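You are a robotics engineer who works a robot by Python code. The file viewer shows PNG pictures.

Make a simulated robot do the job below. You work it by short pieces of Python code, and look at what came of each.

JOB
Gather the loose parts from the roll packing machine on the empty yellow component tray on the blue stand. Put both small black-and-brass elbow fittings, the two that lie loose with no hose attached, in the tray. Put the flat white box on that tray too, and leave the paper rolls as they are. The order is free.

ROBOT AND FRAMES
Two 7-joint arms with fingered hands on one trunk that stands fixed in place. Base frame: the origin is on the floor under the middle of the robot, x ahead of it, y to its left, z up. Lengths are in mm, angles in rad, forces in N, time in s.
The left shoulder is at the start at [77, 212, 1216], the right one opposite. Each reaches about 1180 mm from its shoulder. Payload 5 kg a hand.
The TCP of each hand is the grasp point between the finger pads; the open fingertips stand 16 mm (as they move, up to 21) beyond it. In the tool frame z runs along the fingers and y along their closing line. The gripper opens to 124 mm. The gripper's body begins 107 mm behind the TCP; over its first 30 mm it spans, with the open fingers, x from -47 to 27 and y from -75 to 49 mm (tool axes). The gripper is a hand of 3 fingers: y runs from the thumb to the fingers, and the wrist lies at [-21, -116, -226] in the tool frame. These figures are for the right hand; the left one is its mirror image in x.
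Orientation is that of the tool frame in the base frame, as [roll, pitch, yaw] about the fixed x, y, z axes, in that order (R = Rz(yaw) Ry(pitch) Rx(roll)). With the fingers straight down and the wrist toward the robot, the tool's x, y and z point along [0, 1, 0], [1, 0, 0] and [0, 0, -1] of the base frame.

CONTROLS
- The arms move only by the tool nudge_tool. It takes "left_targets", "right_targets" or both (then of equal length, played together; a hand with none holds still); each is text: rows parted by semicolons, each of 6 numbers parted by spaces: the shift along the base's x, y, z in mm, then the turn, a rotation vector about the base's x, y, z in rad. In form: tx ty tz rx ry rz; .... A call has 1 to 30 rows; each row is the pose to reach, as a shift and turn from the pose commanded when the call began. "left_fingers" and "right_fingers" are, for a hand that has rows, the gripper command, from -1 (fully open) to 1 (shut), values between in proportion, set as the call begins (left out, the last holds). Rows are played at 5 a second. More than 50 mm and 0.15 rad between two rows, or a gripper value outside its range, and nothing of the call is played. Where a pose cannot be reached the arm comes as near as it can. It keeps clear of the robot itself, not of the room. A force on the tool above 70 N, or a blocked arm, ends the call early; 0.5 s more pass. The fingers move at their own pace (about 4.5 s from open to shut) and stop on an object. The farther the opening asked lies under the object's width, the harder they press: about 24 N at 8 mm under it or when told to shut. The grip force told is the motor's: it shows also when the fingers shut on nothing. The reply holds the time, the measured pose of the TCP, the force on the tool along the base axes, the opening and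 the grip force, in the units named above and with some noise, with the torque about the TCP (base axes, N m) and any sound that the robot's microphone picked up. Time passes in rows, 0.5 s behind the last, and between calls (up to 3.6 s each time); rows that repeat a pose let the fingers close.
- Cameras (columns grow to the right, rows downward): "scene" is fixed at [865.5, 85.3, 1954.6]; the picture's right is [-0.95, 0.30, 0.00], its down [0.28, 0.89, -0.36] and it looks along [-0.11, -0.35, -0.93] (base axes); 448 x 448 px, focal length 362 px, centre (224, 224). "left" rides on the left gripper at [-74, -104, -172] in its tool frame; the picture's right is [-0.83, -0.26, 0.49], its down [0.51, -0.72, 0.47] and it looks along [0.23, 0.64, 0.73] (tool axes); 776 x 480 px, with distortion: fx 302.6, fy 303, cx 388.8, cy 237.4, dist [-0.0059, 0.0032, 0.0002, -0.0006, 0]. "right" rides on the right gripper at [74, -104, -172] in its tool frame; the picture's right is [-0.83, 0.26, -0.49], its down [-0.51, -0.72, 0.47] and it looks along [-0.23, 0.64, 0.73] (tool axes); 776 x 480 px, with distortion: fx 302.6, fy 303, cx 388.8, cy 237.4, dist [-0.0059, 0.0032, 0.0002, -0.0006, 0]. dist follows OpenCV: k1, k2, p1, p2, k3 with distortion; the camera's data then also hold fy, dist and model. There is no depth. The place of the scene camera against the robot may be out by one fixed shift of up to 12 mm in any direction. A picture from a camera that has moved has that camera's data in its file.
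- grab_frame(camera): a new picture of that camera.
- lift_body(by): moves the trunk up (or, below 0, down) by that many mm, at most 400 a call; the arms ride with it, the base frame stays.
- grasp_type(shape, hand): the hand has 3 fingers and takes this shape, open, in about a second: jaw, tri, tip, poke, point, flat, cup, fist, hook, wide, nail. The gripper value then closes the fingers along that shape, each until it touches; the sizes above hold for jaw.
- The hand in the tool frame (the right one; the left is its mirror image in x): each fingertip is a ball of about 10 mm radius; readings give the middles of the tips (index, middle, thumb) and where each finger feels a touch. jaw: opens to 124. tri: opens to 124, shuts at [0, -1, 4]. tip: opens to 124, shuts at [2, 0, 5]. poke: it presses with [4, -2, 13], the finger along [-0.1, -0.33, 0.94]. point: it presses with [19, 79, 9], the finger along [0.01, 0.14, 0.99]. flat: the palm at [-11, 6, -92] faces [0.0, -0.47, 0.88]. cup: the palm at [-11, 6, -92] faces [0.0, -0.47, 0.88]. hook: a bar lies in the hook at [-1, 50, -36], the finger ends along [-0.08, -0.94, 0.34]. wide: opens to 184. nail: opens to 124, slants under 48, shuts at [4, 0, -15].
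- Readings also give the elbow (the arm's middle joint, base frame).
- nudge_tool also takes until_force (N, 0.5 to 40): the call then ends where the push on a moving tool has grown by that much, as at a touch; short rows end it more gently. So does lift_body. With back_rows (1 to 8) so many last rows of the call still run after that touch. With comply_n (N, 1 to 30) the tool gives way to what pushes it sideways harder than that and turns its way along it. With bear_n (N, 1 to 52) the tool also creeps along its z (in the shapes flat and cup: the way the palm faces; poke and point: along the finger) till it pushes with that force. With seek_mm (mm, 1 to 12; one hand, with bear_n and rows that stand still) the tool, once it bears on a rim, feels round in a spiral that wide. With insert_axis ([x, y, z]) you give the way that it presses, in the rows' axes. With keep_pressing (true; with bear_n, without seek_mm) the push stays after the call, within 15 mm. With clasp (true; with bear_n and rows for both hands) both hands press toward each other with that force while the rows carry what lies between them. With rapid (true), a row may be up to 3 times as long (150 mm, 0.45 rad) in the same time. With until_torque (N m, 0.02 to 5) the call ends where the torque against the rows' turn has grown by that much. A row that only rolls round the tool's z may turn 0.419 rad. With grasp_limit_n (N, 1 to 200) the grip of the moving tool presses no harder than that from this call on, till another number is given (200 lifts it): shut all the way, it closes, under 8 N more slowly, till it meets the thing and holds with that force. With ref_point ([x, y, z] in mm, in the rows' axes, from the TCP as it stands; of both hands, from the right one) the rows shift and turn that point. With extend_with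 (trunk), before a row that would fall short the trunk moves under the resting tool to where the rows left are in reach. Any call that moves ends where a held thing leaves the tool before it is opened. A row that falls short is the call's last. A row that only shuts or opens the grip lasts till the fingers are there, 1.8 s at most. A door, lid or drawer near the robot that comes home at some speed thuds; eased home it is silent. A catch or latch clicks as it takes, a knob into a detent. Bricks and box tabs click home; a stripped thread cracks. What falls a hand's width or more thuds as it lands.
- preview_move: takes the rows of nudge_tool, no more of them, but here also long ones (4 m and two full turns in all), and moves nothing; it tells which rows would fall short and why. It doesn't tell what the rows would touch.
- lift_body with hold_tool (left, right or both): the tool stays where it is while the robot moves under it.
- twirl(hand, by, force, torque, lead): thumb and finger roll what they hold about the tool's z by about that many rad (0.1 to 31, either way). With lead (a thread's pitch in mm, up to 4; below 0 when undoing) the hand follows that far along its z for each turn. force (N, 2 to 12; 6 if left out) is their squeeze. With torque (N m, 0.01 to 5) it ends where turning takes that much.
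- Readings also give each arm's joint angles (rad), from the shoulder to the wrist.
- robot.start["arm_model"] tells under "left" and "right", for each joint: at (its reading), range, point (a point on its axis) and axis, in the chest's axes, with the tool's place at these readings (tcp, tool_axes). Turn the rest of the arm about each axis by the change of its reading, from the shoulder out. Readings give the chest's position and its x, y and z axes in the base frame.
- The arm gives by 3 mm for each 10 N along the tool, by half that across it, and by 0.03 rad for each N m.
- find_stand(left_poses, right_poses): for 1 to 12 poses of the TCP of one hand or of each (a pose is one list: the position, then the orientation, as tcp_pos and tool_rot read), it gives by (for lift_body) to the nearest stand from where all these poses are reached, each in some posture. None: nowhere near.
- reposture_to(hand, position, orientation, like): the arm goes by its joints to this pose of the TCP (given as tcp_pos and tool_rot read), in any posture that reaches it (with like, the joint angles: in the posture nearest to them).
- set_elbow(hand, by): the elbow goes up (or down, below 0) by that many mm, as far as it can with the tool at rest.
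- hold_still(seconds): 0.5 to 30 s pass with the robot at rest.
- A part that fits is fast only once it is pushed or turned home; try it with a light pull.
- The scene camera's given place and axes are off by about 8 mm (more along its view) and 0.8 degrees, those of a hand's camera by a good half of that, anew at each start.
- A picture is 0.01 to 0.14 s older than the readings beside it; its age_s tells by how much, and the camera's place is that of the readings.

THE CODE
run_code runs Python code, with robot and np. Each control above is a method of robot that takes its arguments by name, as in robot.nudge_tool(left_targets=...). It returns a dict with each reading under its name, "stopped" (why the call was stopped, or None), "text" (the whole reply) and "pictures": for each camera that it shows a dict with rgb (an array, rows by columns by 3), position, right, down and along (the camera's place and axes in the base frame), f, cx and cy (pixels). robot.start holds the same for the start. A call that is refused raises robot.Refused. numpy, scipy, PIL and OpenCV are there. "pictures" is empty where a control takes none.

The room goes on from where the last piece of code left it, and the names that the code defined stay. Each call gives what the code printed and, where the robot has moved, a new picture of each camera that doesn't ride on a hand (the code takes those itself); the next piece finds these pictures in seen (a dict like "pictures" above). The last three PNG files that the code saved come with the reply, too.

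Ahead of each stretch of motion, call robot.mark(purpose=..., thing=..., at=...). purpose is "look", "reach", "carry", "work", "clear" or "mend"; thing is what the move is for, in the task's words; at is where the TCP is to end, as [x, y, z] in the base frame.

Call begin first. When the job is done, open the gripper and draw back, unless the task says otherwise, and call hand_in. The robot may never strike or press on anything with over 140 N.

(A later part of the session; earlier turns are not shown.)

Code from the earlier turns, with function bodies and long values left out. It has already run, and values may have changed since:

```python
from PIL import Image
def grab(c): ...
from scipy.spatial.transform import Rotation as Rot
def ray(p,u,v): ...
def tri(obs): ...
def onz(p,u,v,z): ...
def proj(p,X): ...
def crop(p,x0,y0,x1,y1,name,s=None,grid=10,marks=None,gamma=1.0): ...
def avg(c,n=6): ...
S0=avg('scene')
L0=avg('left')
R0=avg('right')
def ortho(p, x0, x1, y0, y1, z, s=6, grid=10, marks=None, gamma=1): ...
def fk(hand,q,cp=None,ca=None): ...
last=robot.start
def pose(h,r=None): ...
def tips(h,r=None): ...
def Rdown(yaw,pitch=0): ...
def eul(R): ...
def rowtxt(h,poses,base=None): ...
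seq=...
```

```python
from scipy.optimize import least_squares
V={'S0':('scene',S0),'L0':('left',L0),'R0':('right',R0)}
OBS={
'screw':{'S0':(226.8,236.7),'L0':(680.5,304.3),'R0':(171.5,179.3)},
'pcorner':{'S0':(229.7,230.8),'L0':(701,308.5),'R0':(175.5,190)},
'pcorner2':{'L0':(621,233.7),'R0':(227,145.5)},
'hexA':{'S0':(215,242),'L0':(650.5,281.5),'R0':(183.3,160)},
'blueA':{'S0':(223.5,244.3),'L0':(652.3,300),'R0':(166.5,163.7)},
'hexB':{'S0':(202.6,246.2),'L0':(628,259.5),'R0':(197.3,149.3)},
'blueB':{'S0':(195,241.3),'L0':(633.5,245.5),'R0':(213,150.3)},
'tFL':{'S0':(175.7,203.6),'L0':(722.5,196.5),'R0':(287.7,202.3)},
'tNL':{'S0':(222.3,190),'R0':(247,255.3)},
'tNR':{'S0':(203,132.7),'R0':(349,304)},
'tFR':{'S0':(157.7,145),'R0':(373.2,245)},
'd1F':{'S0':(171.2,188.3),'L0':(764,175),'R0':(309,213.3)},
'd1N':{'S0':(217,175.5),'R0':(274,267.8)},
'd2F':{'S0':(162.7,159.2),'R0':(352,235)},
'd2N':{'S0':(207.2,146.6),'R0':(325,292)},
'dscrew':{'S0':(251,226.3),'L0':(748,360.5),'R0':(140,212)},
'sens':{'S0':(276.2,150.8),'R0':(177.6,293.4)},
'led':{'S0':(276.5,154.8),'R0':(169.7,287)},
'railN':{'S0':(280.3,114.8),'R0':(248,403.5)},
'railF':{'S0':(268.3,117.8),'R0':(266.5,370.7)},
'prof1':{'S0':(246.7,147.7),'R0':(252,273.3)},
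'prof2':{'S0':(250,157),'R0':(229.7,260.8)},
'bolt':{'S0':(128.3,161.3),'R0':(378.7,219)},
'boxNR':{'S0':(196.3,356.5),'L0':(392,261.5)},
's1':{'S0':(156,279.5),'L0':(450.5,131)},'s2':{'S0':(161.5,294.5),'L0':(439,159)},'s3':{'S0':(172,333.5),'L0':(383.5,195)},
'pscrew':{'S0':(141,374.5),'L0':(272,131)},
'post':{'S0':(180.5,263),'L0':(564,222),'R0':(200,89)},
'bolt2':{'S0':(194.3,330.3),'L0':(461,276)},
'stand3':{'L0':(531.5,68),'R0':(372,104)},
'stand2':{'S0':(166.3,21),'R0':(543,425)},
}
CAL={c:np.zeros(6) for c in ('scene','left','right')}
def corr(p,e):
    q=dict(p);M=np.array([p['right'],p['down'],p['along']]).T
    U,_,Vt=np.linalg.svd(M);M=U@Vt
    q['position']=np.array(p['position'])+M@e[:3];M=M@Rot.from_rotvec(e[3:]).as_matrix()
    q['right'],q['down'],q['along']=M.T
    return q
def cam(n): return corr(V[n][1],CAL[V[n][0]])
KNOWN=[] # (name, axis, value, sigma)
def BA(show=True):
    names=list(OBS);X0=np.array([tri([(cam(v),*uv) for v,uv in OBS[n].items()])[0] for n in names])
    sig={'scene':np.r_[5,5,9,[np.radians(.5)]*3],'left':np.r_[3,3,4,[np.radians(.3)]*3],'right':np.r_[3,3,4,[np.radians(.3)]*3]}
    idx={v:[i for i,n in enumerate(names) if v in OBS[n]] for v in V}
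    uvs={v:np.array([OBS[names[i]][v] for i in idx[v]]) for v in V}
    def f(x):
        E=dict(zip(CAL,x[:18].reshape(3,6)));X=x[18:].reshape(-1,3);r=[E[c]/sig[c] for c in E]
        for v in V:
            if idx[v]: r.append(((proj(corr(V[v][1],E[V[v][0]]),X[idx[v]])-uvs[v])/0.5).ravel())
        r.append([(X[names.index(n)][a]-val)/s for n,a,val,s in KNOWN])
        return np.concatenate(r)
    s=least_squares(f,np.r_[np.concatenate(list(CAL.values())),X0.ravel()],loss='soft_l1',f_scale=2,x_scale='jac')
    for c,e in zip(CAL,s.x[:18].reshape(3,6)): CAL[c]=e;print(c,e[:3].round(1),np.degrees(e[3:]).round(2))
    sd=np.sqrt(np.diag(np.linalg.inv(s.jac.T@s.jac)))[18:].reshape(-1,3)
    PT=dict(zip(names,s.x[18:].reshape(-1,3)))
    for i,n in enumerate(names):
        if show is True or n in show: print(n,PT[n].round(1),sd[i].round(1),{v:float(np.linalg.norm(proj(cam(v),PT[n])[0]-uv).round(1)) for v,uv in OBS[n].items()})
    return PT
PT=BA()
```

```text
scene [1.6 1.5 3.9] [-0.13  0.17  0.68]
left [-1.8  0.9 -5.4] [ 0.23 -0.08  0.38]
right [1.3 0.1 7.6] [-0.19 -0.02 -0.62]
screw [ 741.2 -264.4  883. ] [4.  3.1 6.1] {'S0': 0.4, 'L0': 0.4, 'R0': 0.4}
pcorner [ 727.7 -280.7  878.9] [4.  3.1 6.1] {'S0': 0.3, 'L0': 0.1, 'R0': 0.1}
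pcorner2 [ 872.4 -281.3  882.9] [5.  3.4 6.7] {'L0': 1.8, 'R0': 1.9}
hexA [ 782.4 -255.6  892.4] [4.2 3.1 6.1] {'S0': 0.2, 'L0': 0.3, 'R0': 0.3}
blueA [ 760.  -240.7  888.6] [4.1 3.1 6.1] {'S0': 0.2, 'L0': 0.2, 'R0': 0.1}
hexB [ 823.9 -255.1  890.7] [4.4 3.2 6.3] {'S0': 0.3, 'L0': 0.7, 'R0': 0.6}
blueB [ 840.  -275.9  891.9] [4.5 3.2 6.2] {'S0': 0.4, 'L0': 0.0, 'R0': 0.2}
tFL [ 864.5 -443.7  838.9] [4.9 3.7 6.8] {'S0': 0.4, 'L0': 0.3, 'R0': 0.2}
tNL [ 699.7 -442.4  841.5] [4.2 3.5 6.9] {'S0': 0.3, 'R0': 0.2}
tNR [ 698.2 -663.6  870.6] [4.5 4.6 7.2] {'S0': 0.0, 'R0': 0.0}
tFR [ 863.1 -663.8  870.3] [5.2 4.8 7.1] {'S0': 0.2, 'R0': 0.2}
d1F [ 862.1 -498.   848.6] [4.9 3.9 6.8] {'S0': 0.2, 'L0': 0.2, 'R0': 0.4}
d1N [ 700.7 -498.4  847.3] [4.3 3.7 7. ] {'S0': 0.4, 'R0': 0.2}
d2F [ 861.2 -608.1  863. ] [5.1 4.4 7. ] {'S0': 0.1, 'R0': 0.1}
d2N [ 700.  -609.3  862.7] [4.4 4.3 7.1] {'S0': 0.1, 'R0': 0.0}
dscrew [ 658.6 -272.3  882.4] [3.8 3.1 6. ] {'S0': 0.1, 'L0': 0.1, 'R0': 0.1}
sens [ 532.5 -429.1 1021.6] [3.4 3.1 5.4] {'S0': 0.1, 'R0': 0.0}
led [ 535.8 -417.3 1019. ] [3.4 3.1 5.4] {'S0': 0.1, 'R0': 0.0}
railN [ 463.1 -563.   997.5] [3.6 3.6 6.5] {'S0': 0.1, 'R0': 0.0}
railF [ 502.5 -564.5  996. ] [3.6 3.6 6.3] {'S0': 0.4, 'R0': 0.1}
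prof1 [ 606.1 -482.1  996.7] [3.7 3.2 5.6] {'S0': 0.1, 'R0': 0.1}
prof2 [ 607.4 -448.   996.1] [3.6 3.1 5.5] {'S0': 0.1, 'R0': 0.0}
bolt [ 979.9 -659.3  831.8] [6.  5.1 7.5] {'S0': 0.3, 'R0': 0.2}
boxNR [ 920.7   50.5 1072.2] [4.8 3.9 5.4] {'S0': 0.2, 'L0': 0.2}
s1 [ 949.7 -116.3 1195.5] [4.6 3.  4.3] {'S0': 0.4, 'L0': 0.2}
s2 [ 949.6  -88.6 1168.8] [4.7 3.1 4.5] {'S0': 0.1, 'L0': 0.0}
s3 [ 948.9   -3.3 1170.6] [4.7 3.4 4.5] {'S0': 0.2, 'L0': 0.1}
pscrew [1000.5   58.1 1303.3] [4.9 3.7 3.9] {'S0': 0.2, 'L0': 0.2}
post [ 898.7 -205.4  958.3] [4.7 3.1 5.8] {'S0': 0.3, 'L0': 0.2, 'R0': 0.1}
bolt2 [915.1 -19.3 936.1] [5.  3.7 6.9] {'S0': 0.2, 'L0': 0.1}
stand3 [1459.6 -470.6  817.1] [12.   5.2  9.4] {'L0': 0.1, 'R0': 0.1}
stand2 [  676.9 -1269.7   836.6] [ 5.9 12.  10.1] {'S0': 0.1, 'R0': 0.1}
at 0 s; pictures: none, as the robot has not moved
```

```python
from scipy.spatial.transform import Slerp
from scipy.special import comb
CMD={h:pose(h) for h in ('left','right')}
def bez(ctrl,Ra,Rb,n=None,step=42,astep=0.12,rot=(0,1)):
    ctrl=np.array(ctrl,float);k=len(ctrl)-1;t=np.linspace(0,1,400)
    C=sum(comb(k,i)*((1-t)**(k-i)*t**i)[:,None]*ctrl[i] for i in range(k+1))
    s=np.r_[0,np.cumsum(np.linalg.norm(np.diff(C,axis=0),axis=1))];Lg=s[-1]
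    rv=Rot.from_matrix(Rb@Ra.T).as_rotvec()
    def make(n):
        v=np.minimum(1,np.minimum(np.arange(1,n+1),np.arange(n,0,-1))/3.);u=np.cumsum(v)/v.sum()
        out=[]
        for ui in u:
            w=np.clip((ui-rot[0])/(rot[1]-rot[0]),0,1)
            out.append((np.array([np.interp(ui*Lg,s,C[:,j]) for j in range(3)]),Rot.from_rotvec(rv*w).as_matrix()@Ra))
        return out,v.max()/v.sum()
    if n is None:
        n=2
        while True:
            o,m=make(n)
            if m*Lg<=step and m*np.linalg.norm(rv)/(rot[1]-rot[0])<=astep: break
            n+=1
    return make(n)[0]
def show(r,h='right'):
    print('t',r['time_s'],'stopped',r['stopped'])
    for l in r['text'].split('\n'):
        other='left' if h=='right' else 'right'
        if not l.startswith(other) and not l.startswith(('chest axes','trunk','time_s')): print('  ',l)
def play(h,poses,fingers=None,quiet=False,**kw):
    global last
    a={h+'_targets':rowtxt(h,poses,CMD[h])}
    if fingers is not None: a[h+'_fingers']=fingers
    r=robot.nudge_tool(**a,**kw);last=r
    CMD[h]=poses[-1] if (r['stopped'] is None and 'bear_n' not in kw) else (pose(h)[0],poses[-1][1] if 'until_force' in kw or 'bear_n' in kw else pose(h)[1])
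    if not quiet or r['stopped']: show(r,h)
    return r
def gw(w,full=124): return 1-2*w/full
p0,Ra=CMD['right']
path=bez([p0,[740,-280,1120],[762,-249,930]],Ra,Rdown(17),n=19)
print(robot.preview_move(right_targets=rowtxt('right',path,CMD['right']))['text'])
robot.mark(purpose='reach',thing='nearer black-and-brass elbow fitting',at=[762,-249,880])
last=robot.grasp_type(shape='nail',hand='right');show(last)
play('right',path,fingers=gw(28))
V['R1']=('right',avg('right'));V['L1']=('left',avg('left'));V['S1']=('scene',avg('scene'))
crop(cam('R1'),0,0,776,480,'a.png',s=2,grid=50,marks=proj(cam('R1'),tips('right')))
crop(cam('L1'),560,200,776,420,'b.png',marks=proj(cam('L1'),tips('right')))
crop(cam('S1'),170,170,310,300,'c.png',marks=proj(cam('S1'),tips('right')))
```

```text
every row is in reach
right fingertips at the last pose, as now bent (base frame): [[827.0, -220.0, 926.0], [836.0, -244.0, 925.0], [693.0, -271.0, 928.0]]
t 0.9 stopped None
   right_tcp_pos: [519.6, -587.6, 1263.9]
   right_tool_rot: [3.141, -0.001, 1.571]
   right_ft_force: [-0.6, -0.3, -0.4]
   right_ft_torque: [-0.01, -0.01, 0.02]
   right_gripper_width: 118.9
   right_finger_force: 0.0
   right_shape: nail
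   right_fingertips: [[0.3, 67.2, 3.8], [-13.1, -4.7, -49.9], [0.0, -72.7, 2.1]]
   right_joint angles: [1.077, 2.183, -0.412, 1.93, 2.077, -0.962, 0.089]
   right_elbow: [-38.9, -611.9, 1451.0]
   chest position: [59.2, -0.6, 1225.0]
t 5.1 stopped None
   right_tcp_pos: [762.2, -249.0, 928.3]
   right_tool_rot: [-3.137, 0.001, 1.867]
   right_ft_force: [0.4, 0.0, -0.2]
   right_ft_torque: [0.02, -0.01, 0.02]
   right_gripper_width: 27.6
   right_finger_force: 0.2
   right_shape: nail
   right_fingertips: [[5.6, 23.5, -14.4], [-12.9, -4.0, -57.7], [3.0, -25.5, -16.1]]
   right_joint angles: [-0.41, 2.36, 0.529, 1.908, 1.197, -0.457, 1.037]
   right_elbow: [375.4, -533.4, 1401.8]
   right joints allow a turn about the tool's z of: [2.443, -0.175]
   chest position: [59.7, -0.7, 1224.5]
at 5 s; pictures: scene, a.png, b.png, c.png
```

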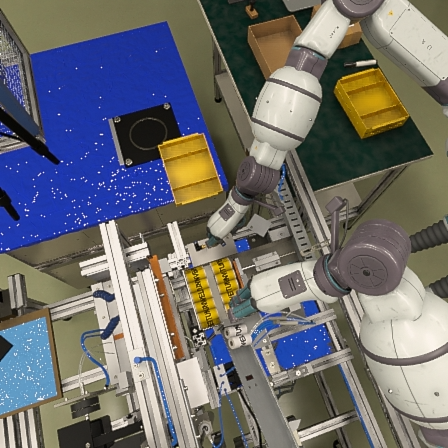

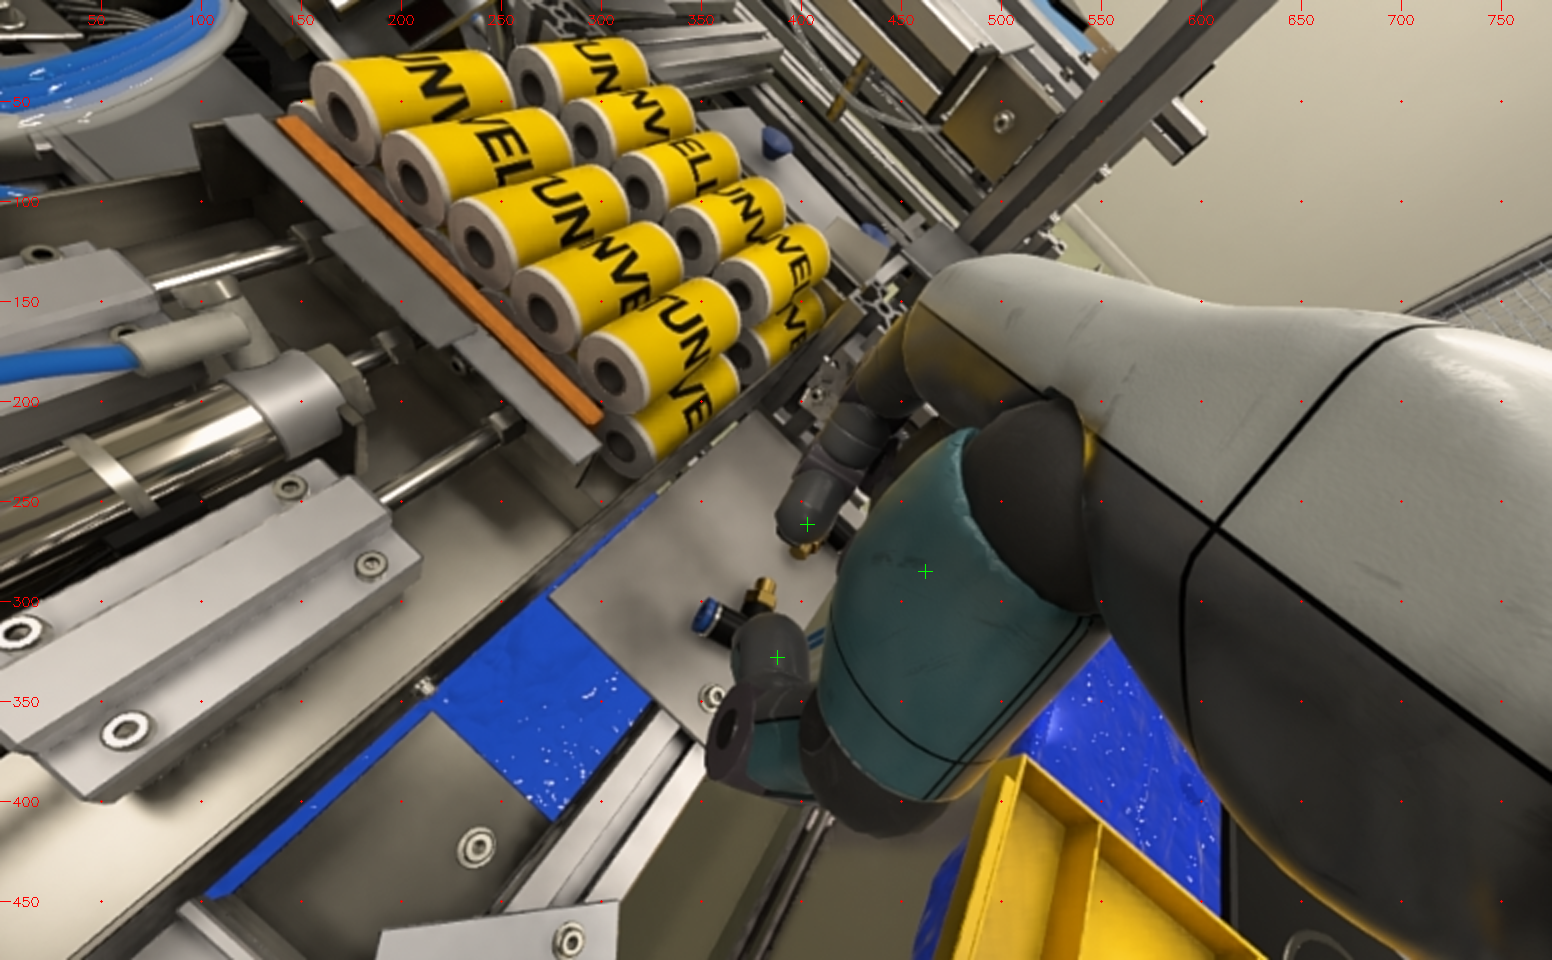

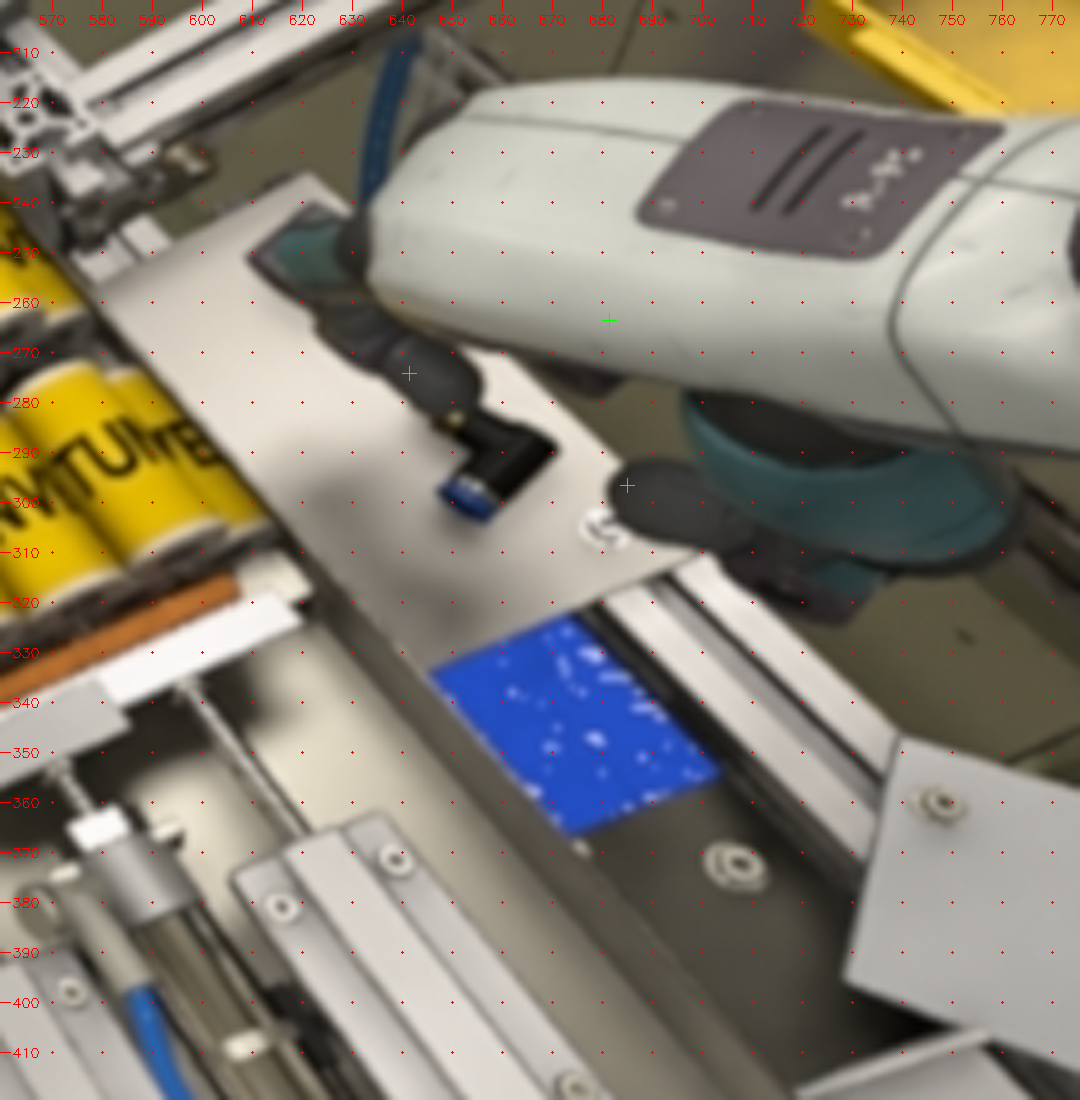

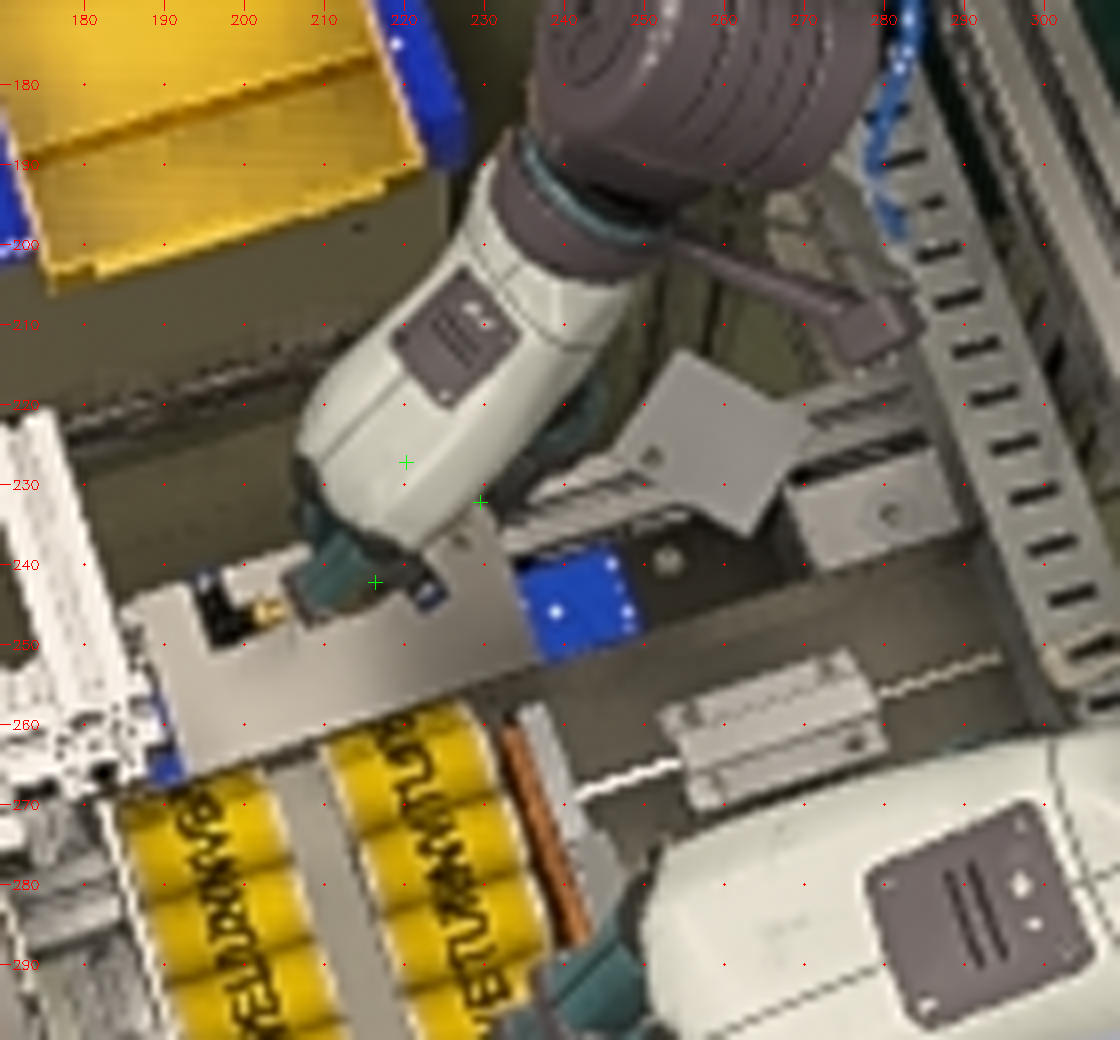

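```python
ns=['screw','pcorner','hexA','blueA','dscrew','tFL','d1F','post','hexB']
print(dict(zip(ns,proj(cam('R1'),[PT[n] for n in ns]).round(1))))
crop(cam('R1'),265,230,435,390,'a.png',gamma=.7)
crop(cam('R1'),130,220,340,480,'b.png',s=5)
crop(cam('R1'),480,360,640,480,'c.png')
```

```text
{'screw': array([360.4, 354.2]), 'pcorner': array([363.7, 385.8]), 'hexA': array([386.4, 303.5]), 'blueA': array([355.3, 311.7]), 'dscrew': array([286.7, 483.1]), 'tFL': array([516.4, 382.1]), 'd1F': array([556.3, 416. ]), 'post': array([447.9, 153.4]), 'hexB': array([408.3, 272. ])}
at 5 s; pictures: a.png, b.png, c.png
```

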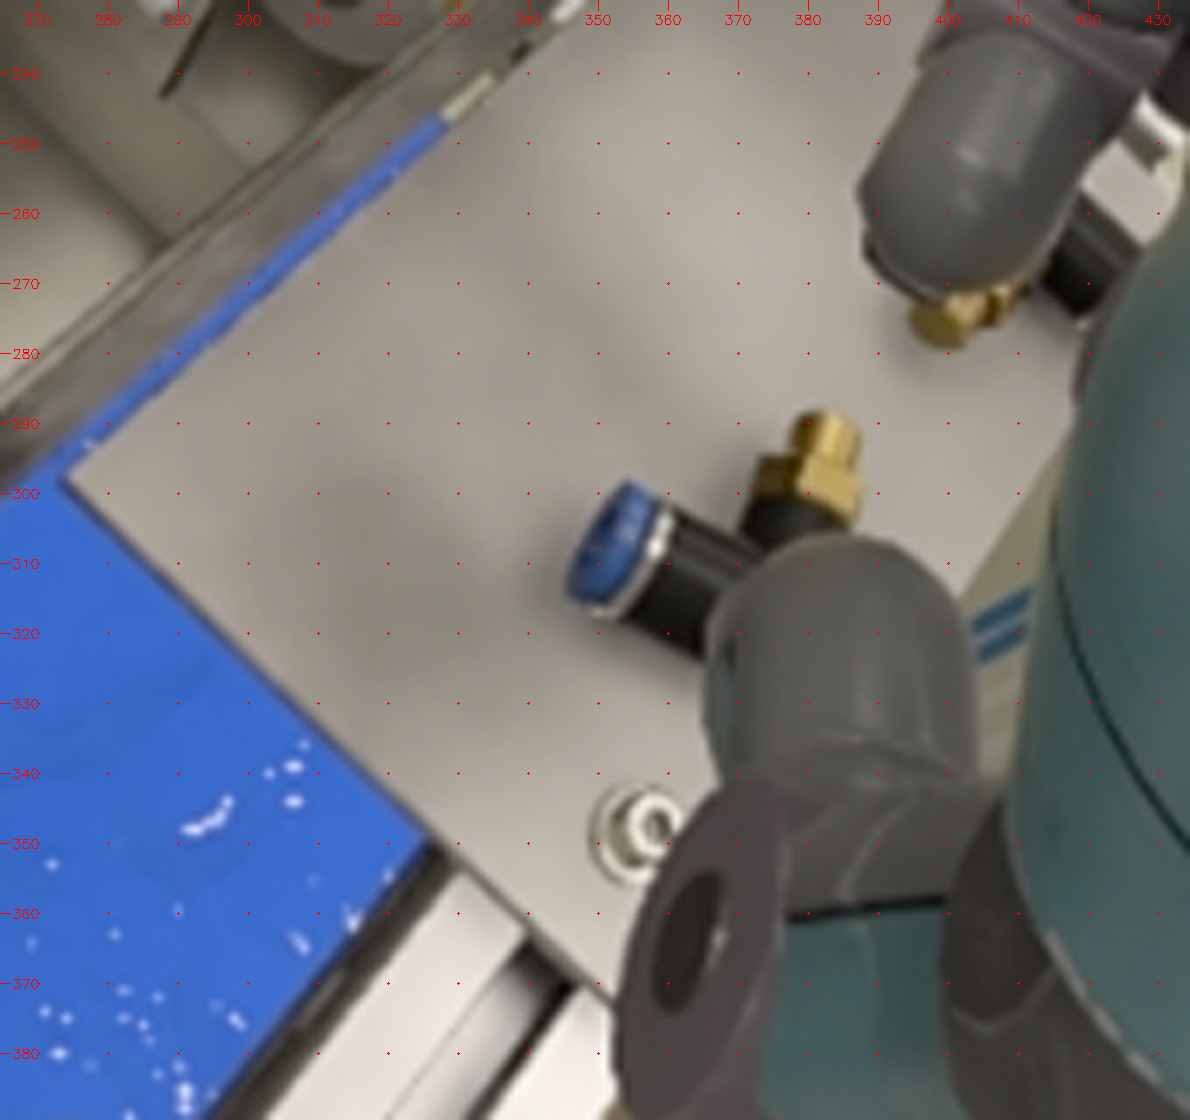

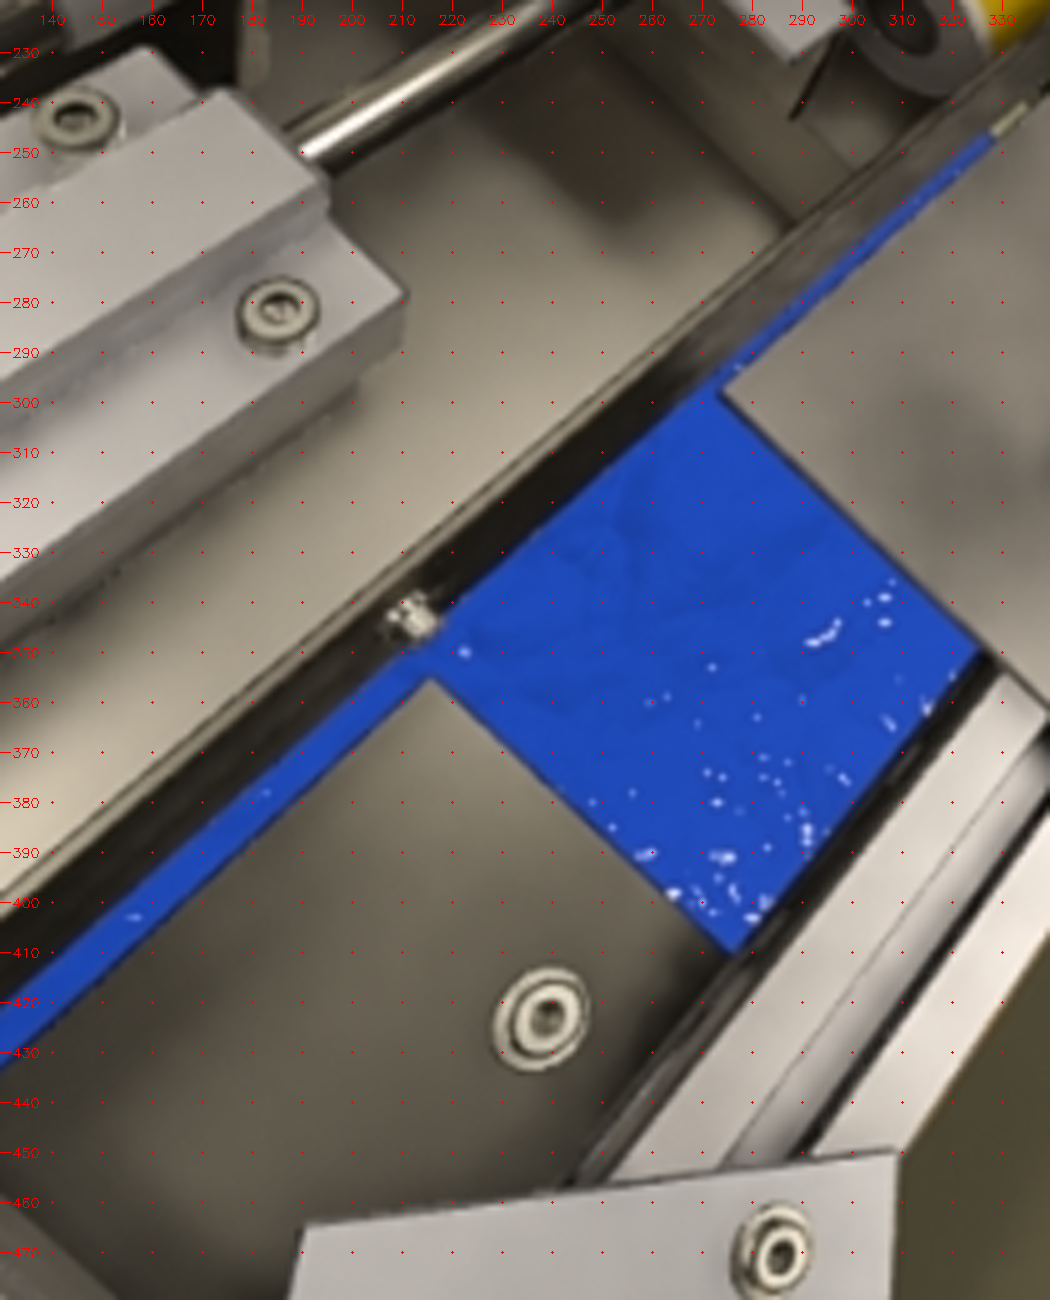

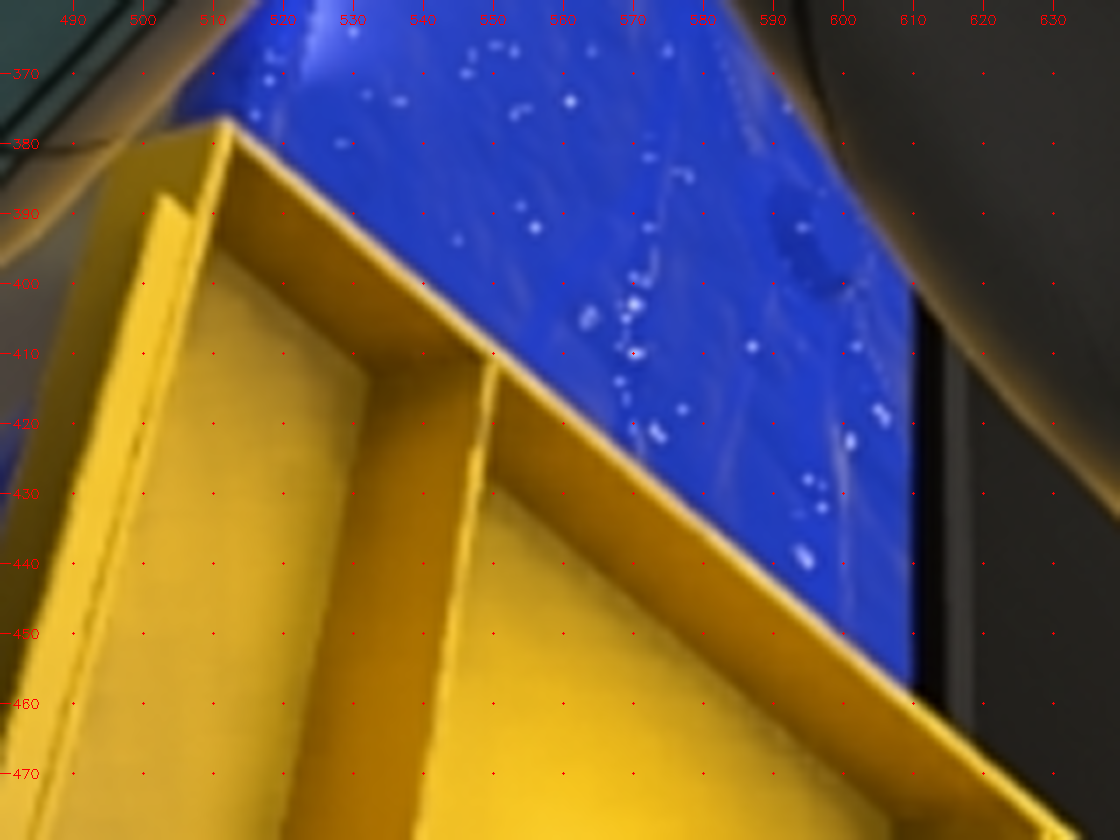

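```python
OBS['screw']['R1']=(358.2,347.8);OBS['screw']['L0']=(680.8,304)
OBS['hexA']['R1']=(379.8,299.8);OBS['blueA']['R1']=(352.7,307.3)
OBS['dscrew']['R1']=(286,470.7);OBS['dscrew']['L0']=(748.5,360)
OBS['tFL']['R1']=(512,377.5);OBS['d1F']['R1']=(550,410.5)
OBS['pcorner3']={'R0':(125.5,162),'R1':(273.6,297.5)}
OBS['screw3']={'L0':(707.3,372.7),'R1':(239,423),'S0':(253,239.5)}
OBS['blk1']={'L0':(638.7,371.5),'R1':(185.3,281.3),'S0':(256,258.8)}
OBS['blk2']={'L0':(616,380.7),'R1':(144.7,243)}
OBS['dia1']={'L0':(739,346.3),'R1':(309.3,449.5),'R0':(152,208.5),'S0':(245.5,226)}
OBS['dia2']={'L0':(728,395.3),'R1':(190.3,464.3),'S0':(263,236.7)}
OBS['d1Fb']={'L0':(760.5,184),'R1':(532,413)}
OBS.pop('pcorner2');OBS.pop('stand2')
PT=BA()
print(tips('right'))
Image.fromarray(np.hstack([ortho(cam(v),720,880,-300,-180,PT['blueA'][2],s=5) for v in ('S0','L0','R1')])).save('a.png')
crop(cam('R1'),330,200,450,400,'b.png',gamma=.7,marks=proj(cam('R1'),tips('right')))
crop(cam('L1'),600,230,750,340,'c.png',gamma=.7,marks=proj(cam('L1'),tips('right')))
```

```text
scene [ 1.4  3.4 -3.1] [-0.23  0.04  0.83]
left [-3.4  1.6 -3.1] [ 0.28 -0.17  0.43]
right [2.4 1.8 6.5] [-0.32  0.04 -0.45]
screw [ 744.5 -263.7  877.3] [3.3 2.7 3.8] {'S0': 0.6, 'L0': 0.2, 'R0': 0.8, 'R1': 0.3}
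pcorner [ 730.7 -279.9  871.8] [3.3 2.7 3.9] {'S0': 0.3, 'L0': 0.1, 'R0': 0.1}
hexA [ 785.8 -254.2  883.3] [3.4 2.7 3.8] {'S0': 0.3, 'L0': 0.6, 'R0': 1.2, 'R1': 0.9}
blueA [ 763.4 -239.9  882.1] [3.3 2.6 3.8] {'S0': 0.1, 'L0': 0.6, 'R0': 0.1, 'R1': 0.3}
hexB [ 828.  -254.2  883.7] [3.5 2.7 3.9] {'S0': 0.3, 'L0': 0.6, 'R0': 0.5}
blueB [ 844.3 -275.3  884.7] [3.6 2.8 3.9] {'S0': 0.4, 'L0': 0.1, 'R0': 0.1}
tFL [ 869.  -445.3  831.2] [4.  3.1 3.7] {'S0': 0.4, 'L0': 0.6, 'R0': 0.3, 'R1': 0.4}
tNL [ 702.1 -443.5  833.1] [3.8 3.  4.5] {'S0': 0.3, 'R0': 0.1}
tNR [ 700.1 -668.2  861.5] [4.3 3.4 4.9] {'S0': 0.0, 'R0': 0.0}
tFR [ 867.2 -668.8  861.8] [4.7 3.5 4.7] {'S0': 0.2, 'R0': 0.1}
d1F [ 866.8 -500.4  839.7] [4.  3.2 3.7] {'S0': 0.2, 'L0': 0.2, 'R0': 0.3, 'R1': 0.2}
d1N [ 703.  -500.3  838.7] [4.  3.1 4.6] {'S0': 0.4, 'R0': 0.2}
d2F [ 865.3 -612.2  854.6] [4.6 3.4 4.6] {'S0': 0.0, 'R0': 0.0}
d2N [ 702.1 -613.   853.8] [4.2 3.3 4.8] {'S0': 0.1, 'R0': 0.0}
dscrew [ 661.2 -271.6  876.5] [3.1 2.6 3.8] {'S0': 0.1, 'L0': 0.2, 'R0': 0.6, 'R1': 0.2}
sens [ 532.6 -429.4 1015.7] [3.2 2.7 3.9] {'S0': 0.1, 'R0': 0.0}
led [ 536.  -417.5 1013.2] [3.1 2.7 3.9] {'S0': 0.1, 'R0': 0.0}
railN [ 461.8 -565.3  989.9] [3.3 2.9 4.8] {'S0': 0.2, 'R0': 0.1}
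railF [ 501.8 -566.9  988.7] [3.4 2.9 4.6] {'S0': 0.4, 'R0': 0.1}
prof1 [ 607.2 -483.5  990.4] [3.5 2.8 4. ] {'S0': 0.2, 'R0': 0.1}
prof2 [ 608.5 -448.9  990. ] [3.4 2.8 3.9] {'S0': 0.1, 'R0': 0.0}
bolt [ 985.6 -664.7  822.7] [5.1 3.7 4.9] {'S0': 0.3, 'R0': 0.3}
boxNR [ 925.9   54.6 1067.2] [3.3 2.7 3.9] {'S0': 0.2, 'L0': 0.1}
s1 [ 954.5 -114.3 1192.1] [3.4 2.6 3.4] {'S0': 0.4, 'L0': 0.2}
s2 [ 954.6  -86.3 1165.1] [3.4 2.6 3.4] {'S0': 0.1, 'L0': 0.1}
s3 [ 954.1   -0.  1166.9] [3.3 2.6 3.4] {'S0': 0.2, 'L0': 0.1}
pscrew [1006.    61.8 1301.3] [3.3 2.8 3.2] {'S0': 0.3, 'L0': 0.2}
post [ 903.7 -204.2  952.2] [3.5 2.7 3.8] {'S0': 0.2, 'L0': 0.3, 'R0': 0.3}
bolt2 [920.5 -15.8 929.2] [3.5 2.7 4.9] {'S0': 0.3, 'L0': 0.2}
stand3 [1476.2 -474.8  805.5] [7.2 4.3 5.3] {'L0': 0.2, 'R0': 0.2}
pcorner3 [ 729.5 -191.9  874. ] [3.3 2.5 4.5] {'R0': 0.3, 'R1': 0.1}
screw3 [ 664.8 -235.2  848.6] [3.1 2.6 5. ] {'L0': 0.2, 'R1': 0.1, 'S0': 0.2}
blk1 [ 688.5 -157.5  914. ] [3.  2.4 3.9] {'L0': 0.2, 'R1': 0.1, 'S0': 0.3}
blk2 [ 688.4 -128.5  914.6] [2.9 2.4 3.9] {'L0': 0.1, 'R1': 0.0}
dia1 [ 677.1 -277.6  871.9] [3.2 2.7 3.8] {'L0': 0.1, 'R1': 0.2, 'R0': 0.4, 'S0': 0.5}
dia2 [ 636.6 -227.8  872. ] [3.  2.6 5. ] {'L0': 0.4, 'R1': 0.2, 'S0': 0.2}
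d1Fb [ 867.2 -505.   811.5] [4.4 4.2 4.7] {'L0': 0.5, 'R1': 0.5}
[[ 783.10086476 -236.75152726  942.58631401]
 [ 762.3762382  -262.37321703  986.03063317]
 [ 737.00105846 -253.53670344  944.51393435]]
at 5 s; pictures: a.png, b.png, c.png
```

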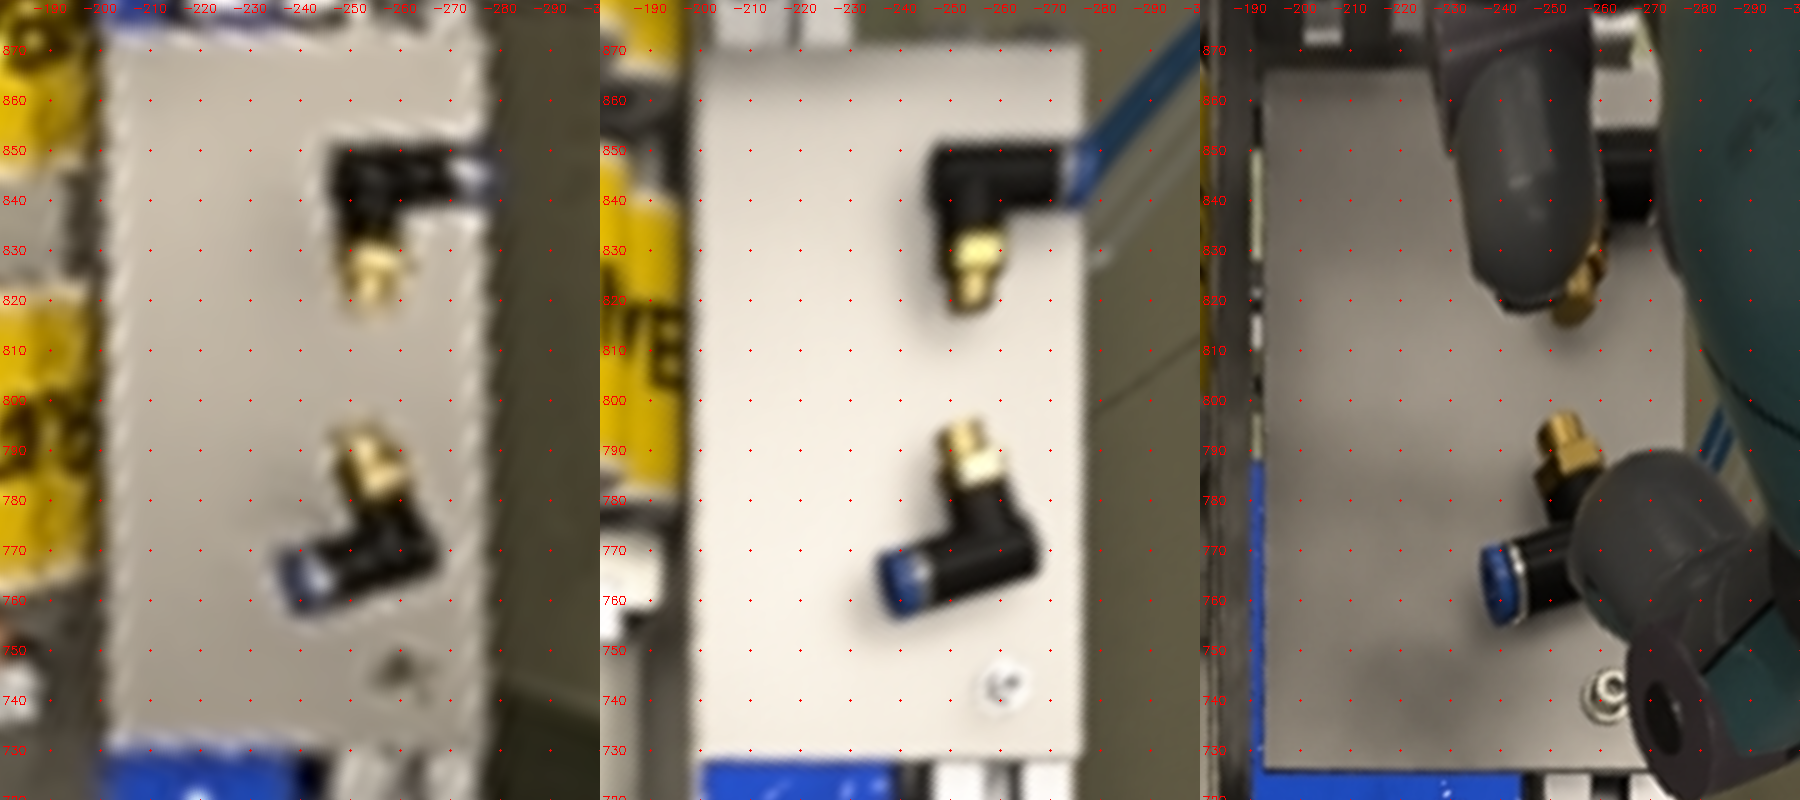

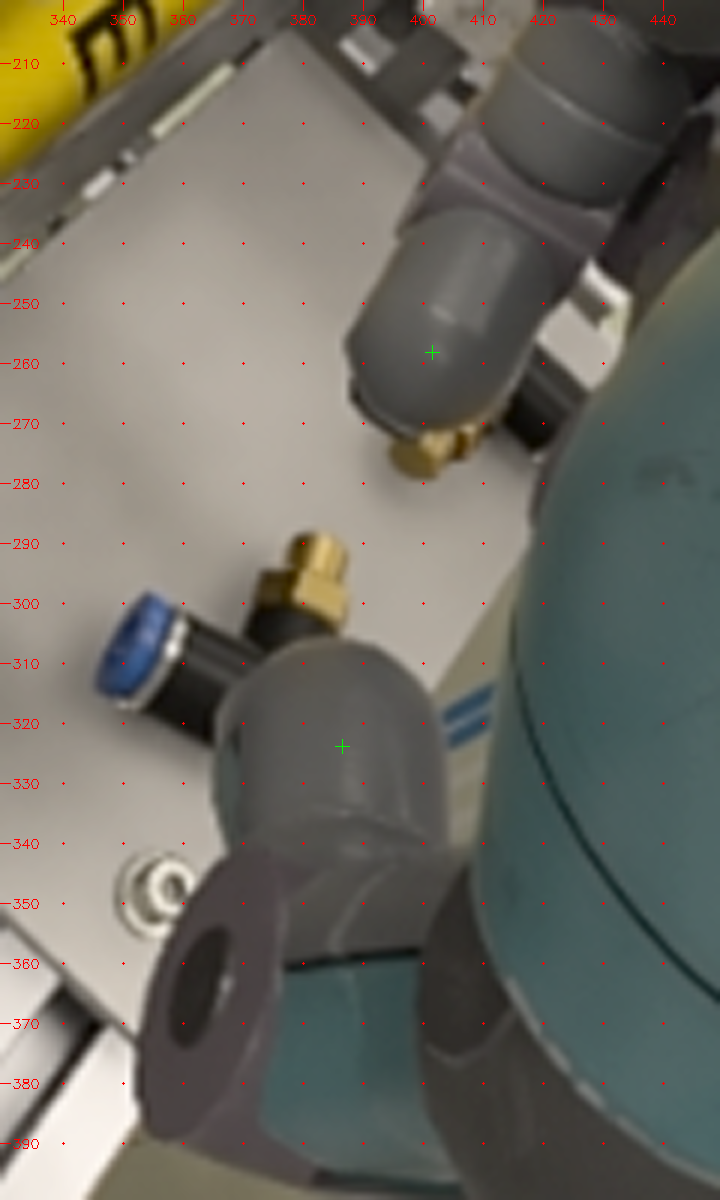

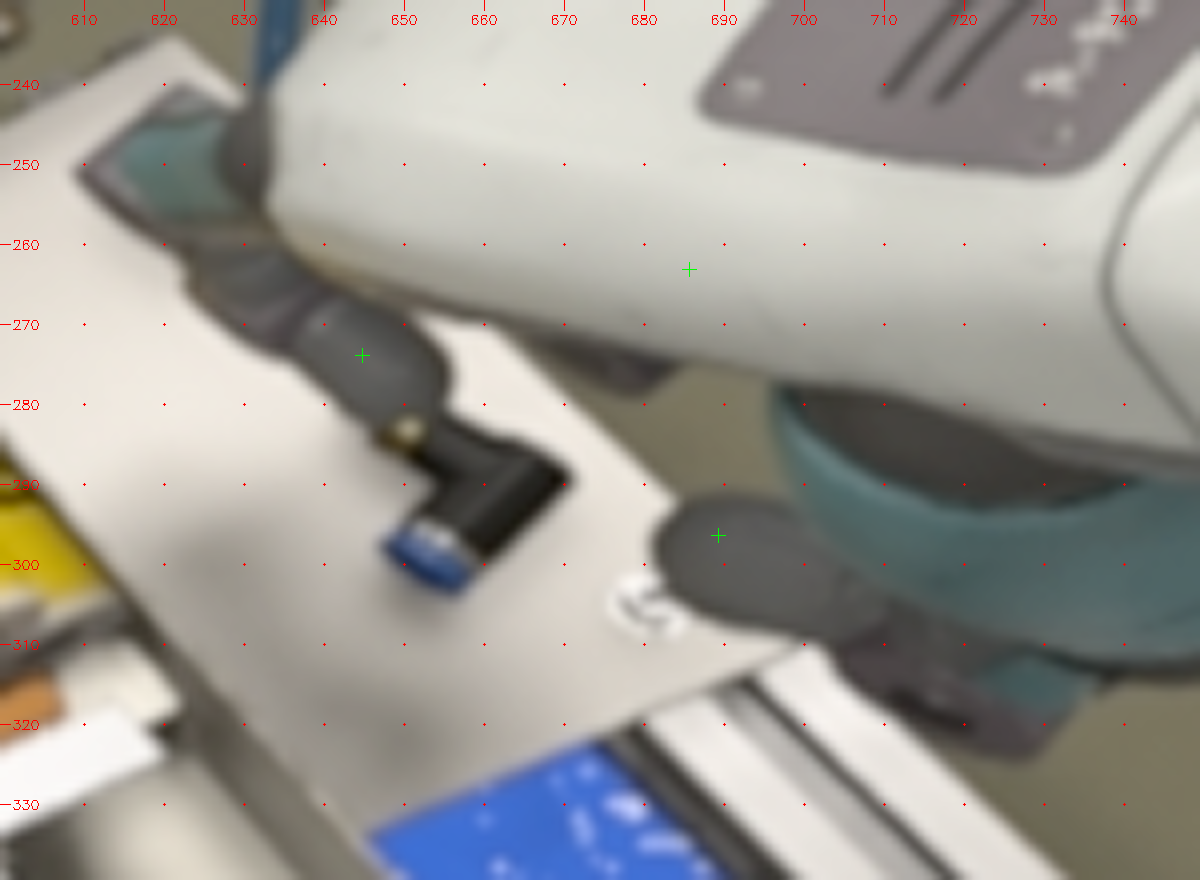

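```python
MID=np.array([4.3,-1,-15.2])
RA=Rdown(17)
gA=np.array([764.5,-243.0,884])-RA@MID
print(gA)
robot.mark(purpose='reach',thing='nearer black-and-brass elbow fitting',at=list(gA.round(0)))
play('right',[(gA+[-1,-0.5,42],RA),(gA+[0,0,22],RA),(gA+[0,0,12],RA)],quiet=True)
play('right',[(gA+[0,0,z],RA) for z in np.arange(10,-9,-1.5)],until_force=2.5)
print(tips('right'))
V['R2']=('right',avg('right',3));V['L2']=('left',avg('left',3))
crop(cam('R2'),300,200,480,400,'a.png',gamma=.7,marks=proj(cam('R2'),tips('right')))
crop(cam('L2'),600,230,750,340,'b.png',gamma=.7,marks=proj(cam('L2'),tips('right')))
```

```text
[ 766.71350309 -246.81973875  868.8       ]
t 9.5 stopped stopped in row 13 (right hand): the force on the tool changed by as much as was asked; the commanded pose now lies on the row's line, as far along as the tool got
   right_tcp_pos: [765.8, -247.4, 862.5]
   right_tool_rot: [-3.138, -0.001, 1.867]
   right_ft_force: [0.4, -0.3, 0.6]
   right_ft_torque: [0.0, 0.03, 0.0]
   right_gripper_width: 27.7
   right_finger_force: 0.1
   right_shape: nail
   right_fingertips: [[3.4, 23.3, -14.6], [-12.9, -4.0, -57.7], [3.0, -25.5, -16.1]]
   right_touch: [[9.5, 18.0, -3.0], -, -]
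   right_joint angles: [-0.569, 2.351, 0.59, 1.868, 0.997, -0.454, 1.171]
   right_elbow: [399.7, -539.1, 1355.2]
   right joints allow a turn about the tool's z of: [2.269, -0.175]
   chest position: [59.3, -0.5, 1224.5]
   stopped in row 13 (right hand): the force on the tool changed by as much as was asked; the commanded pose now lies on the row's line, as far along as the tool got
[[ 787.14715155 -237.34561634  877.01958987]
 [ 765.95472928 -260.90046865  920.20106936]
 [ 740.59501965 -251.97243041  878.69450047]]
at 10 s; pictures: scene, a.png, b.png
```

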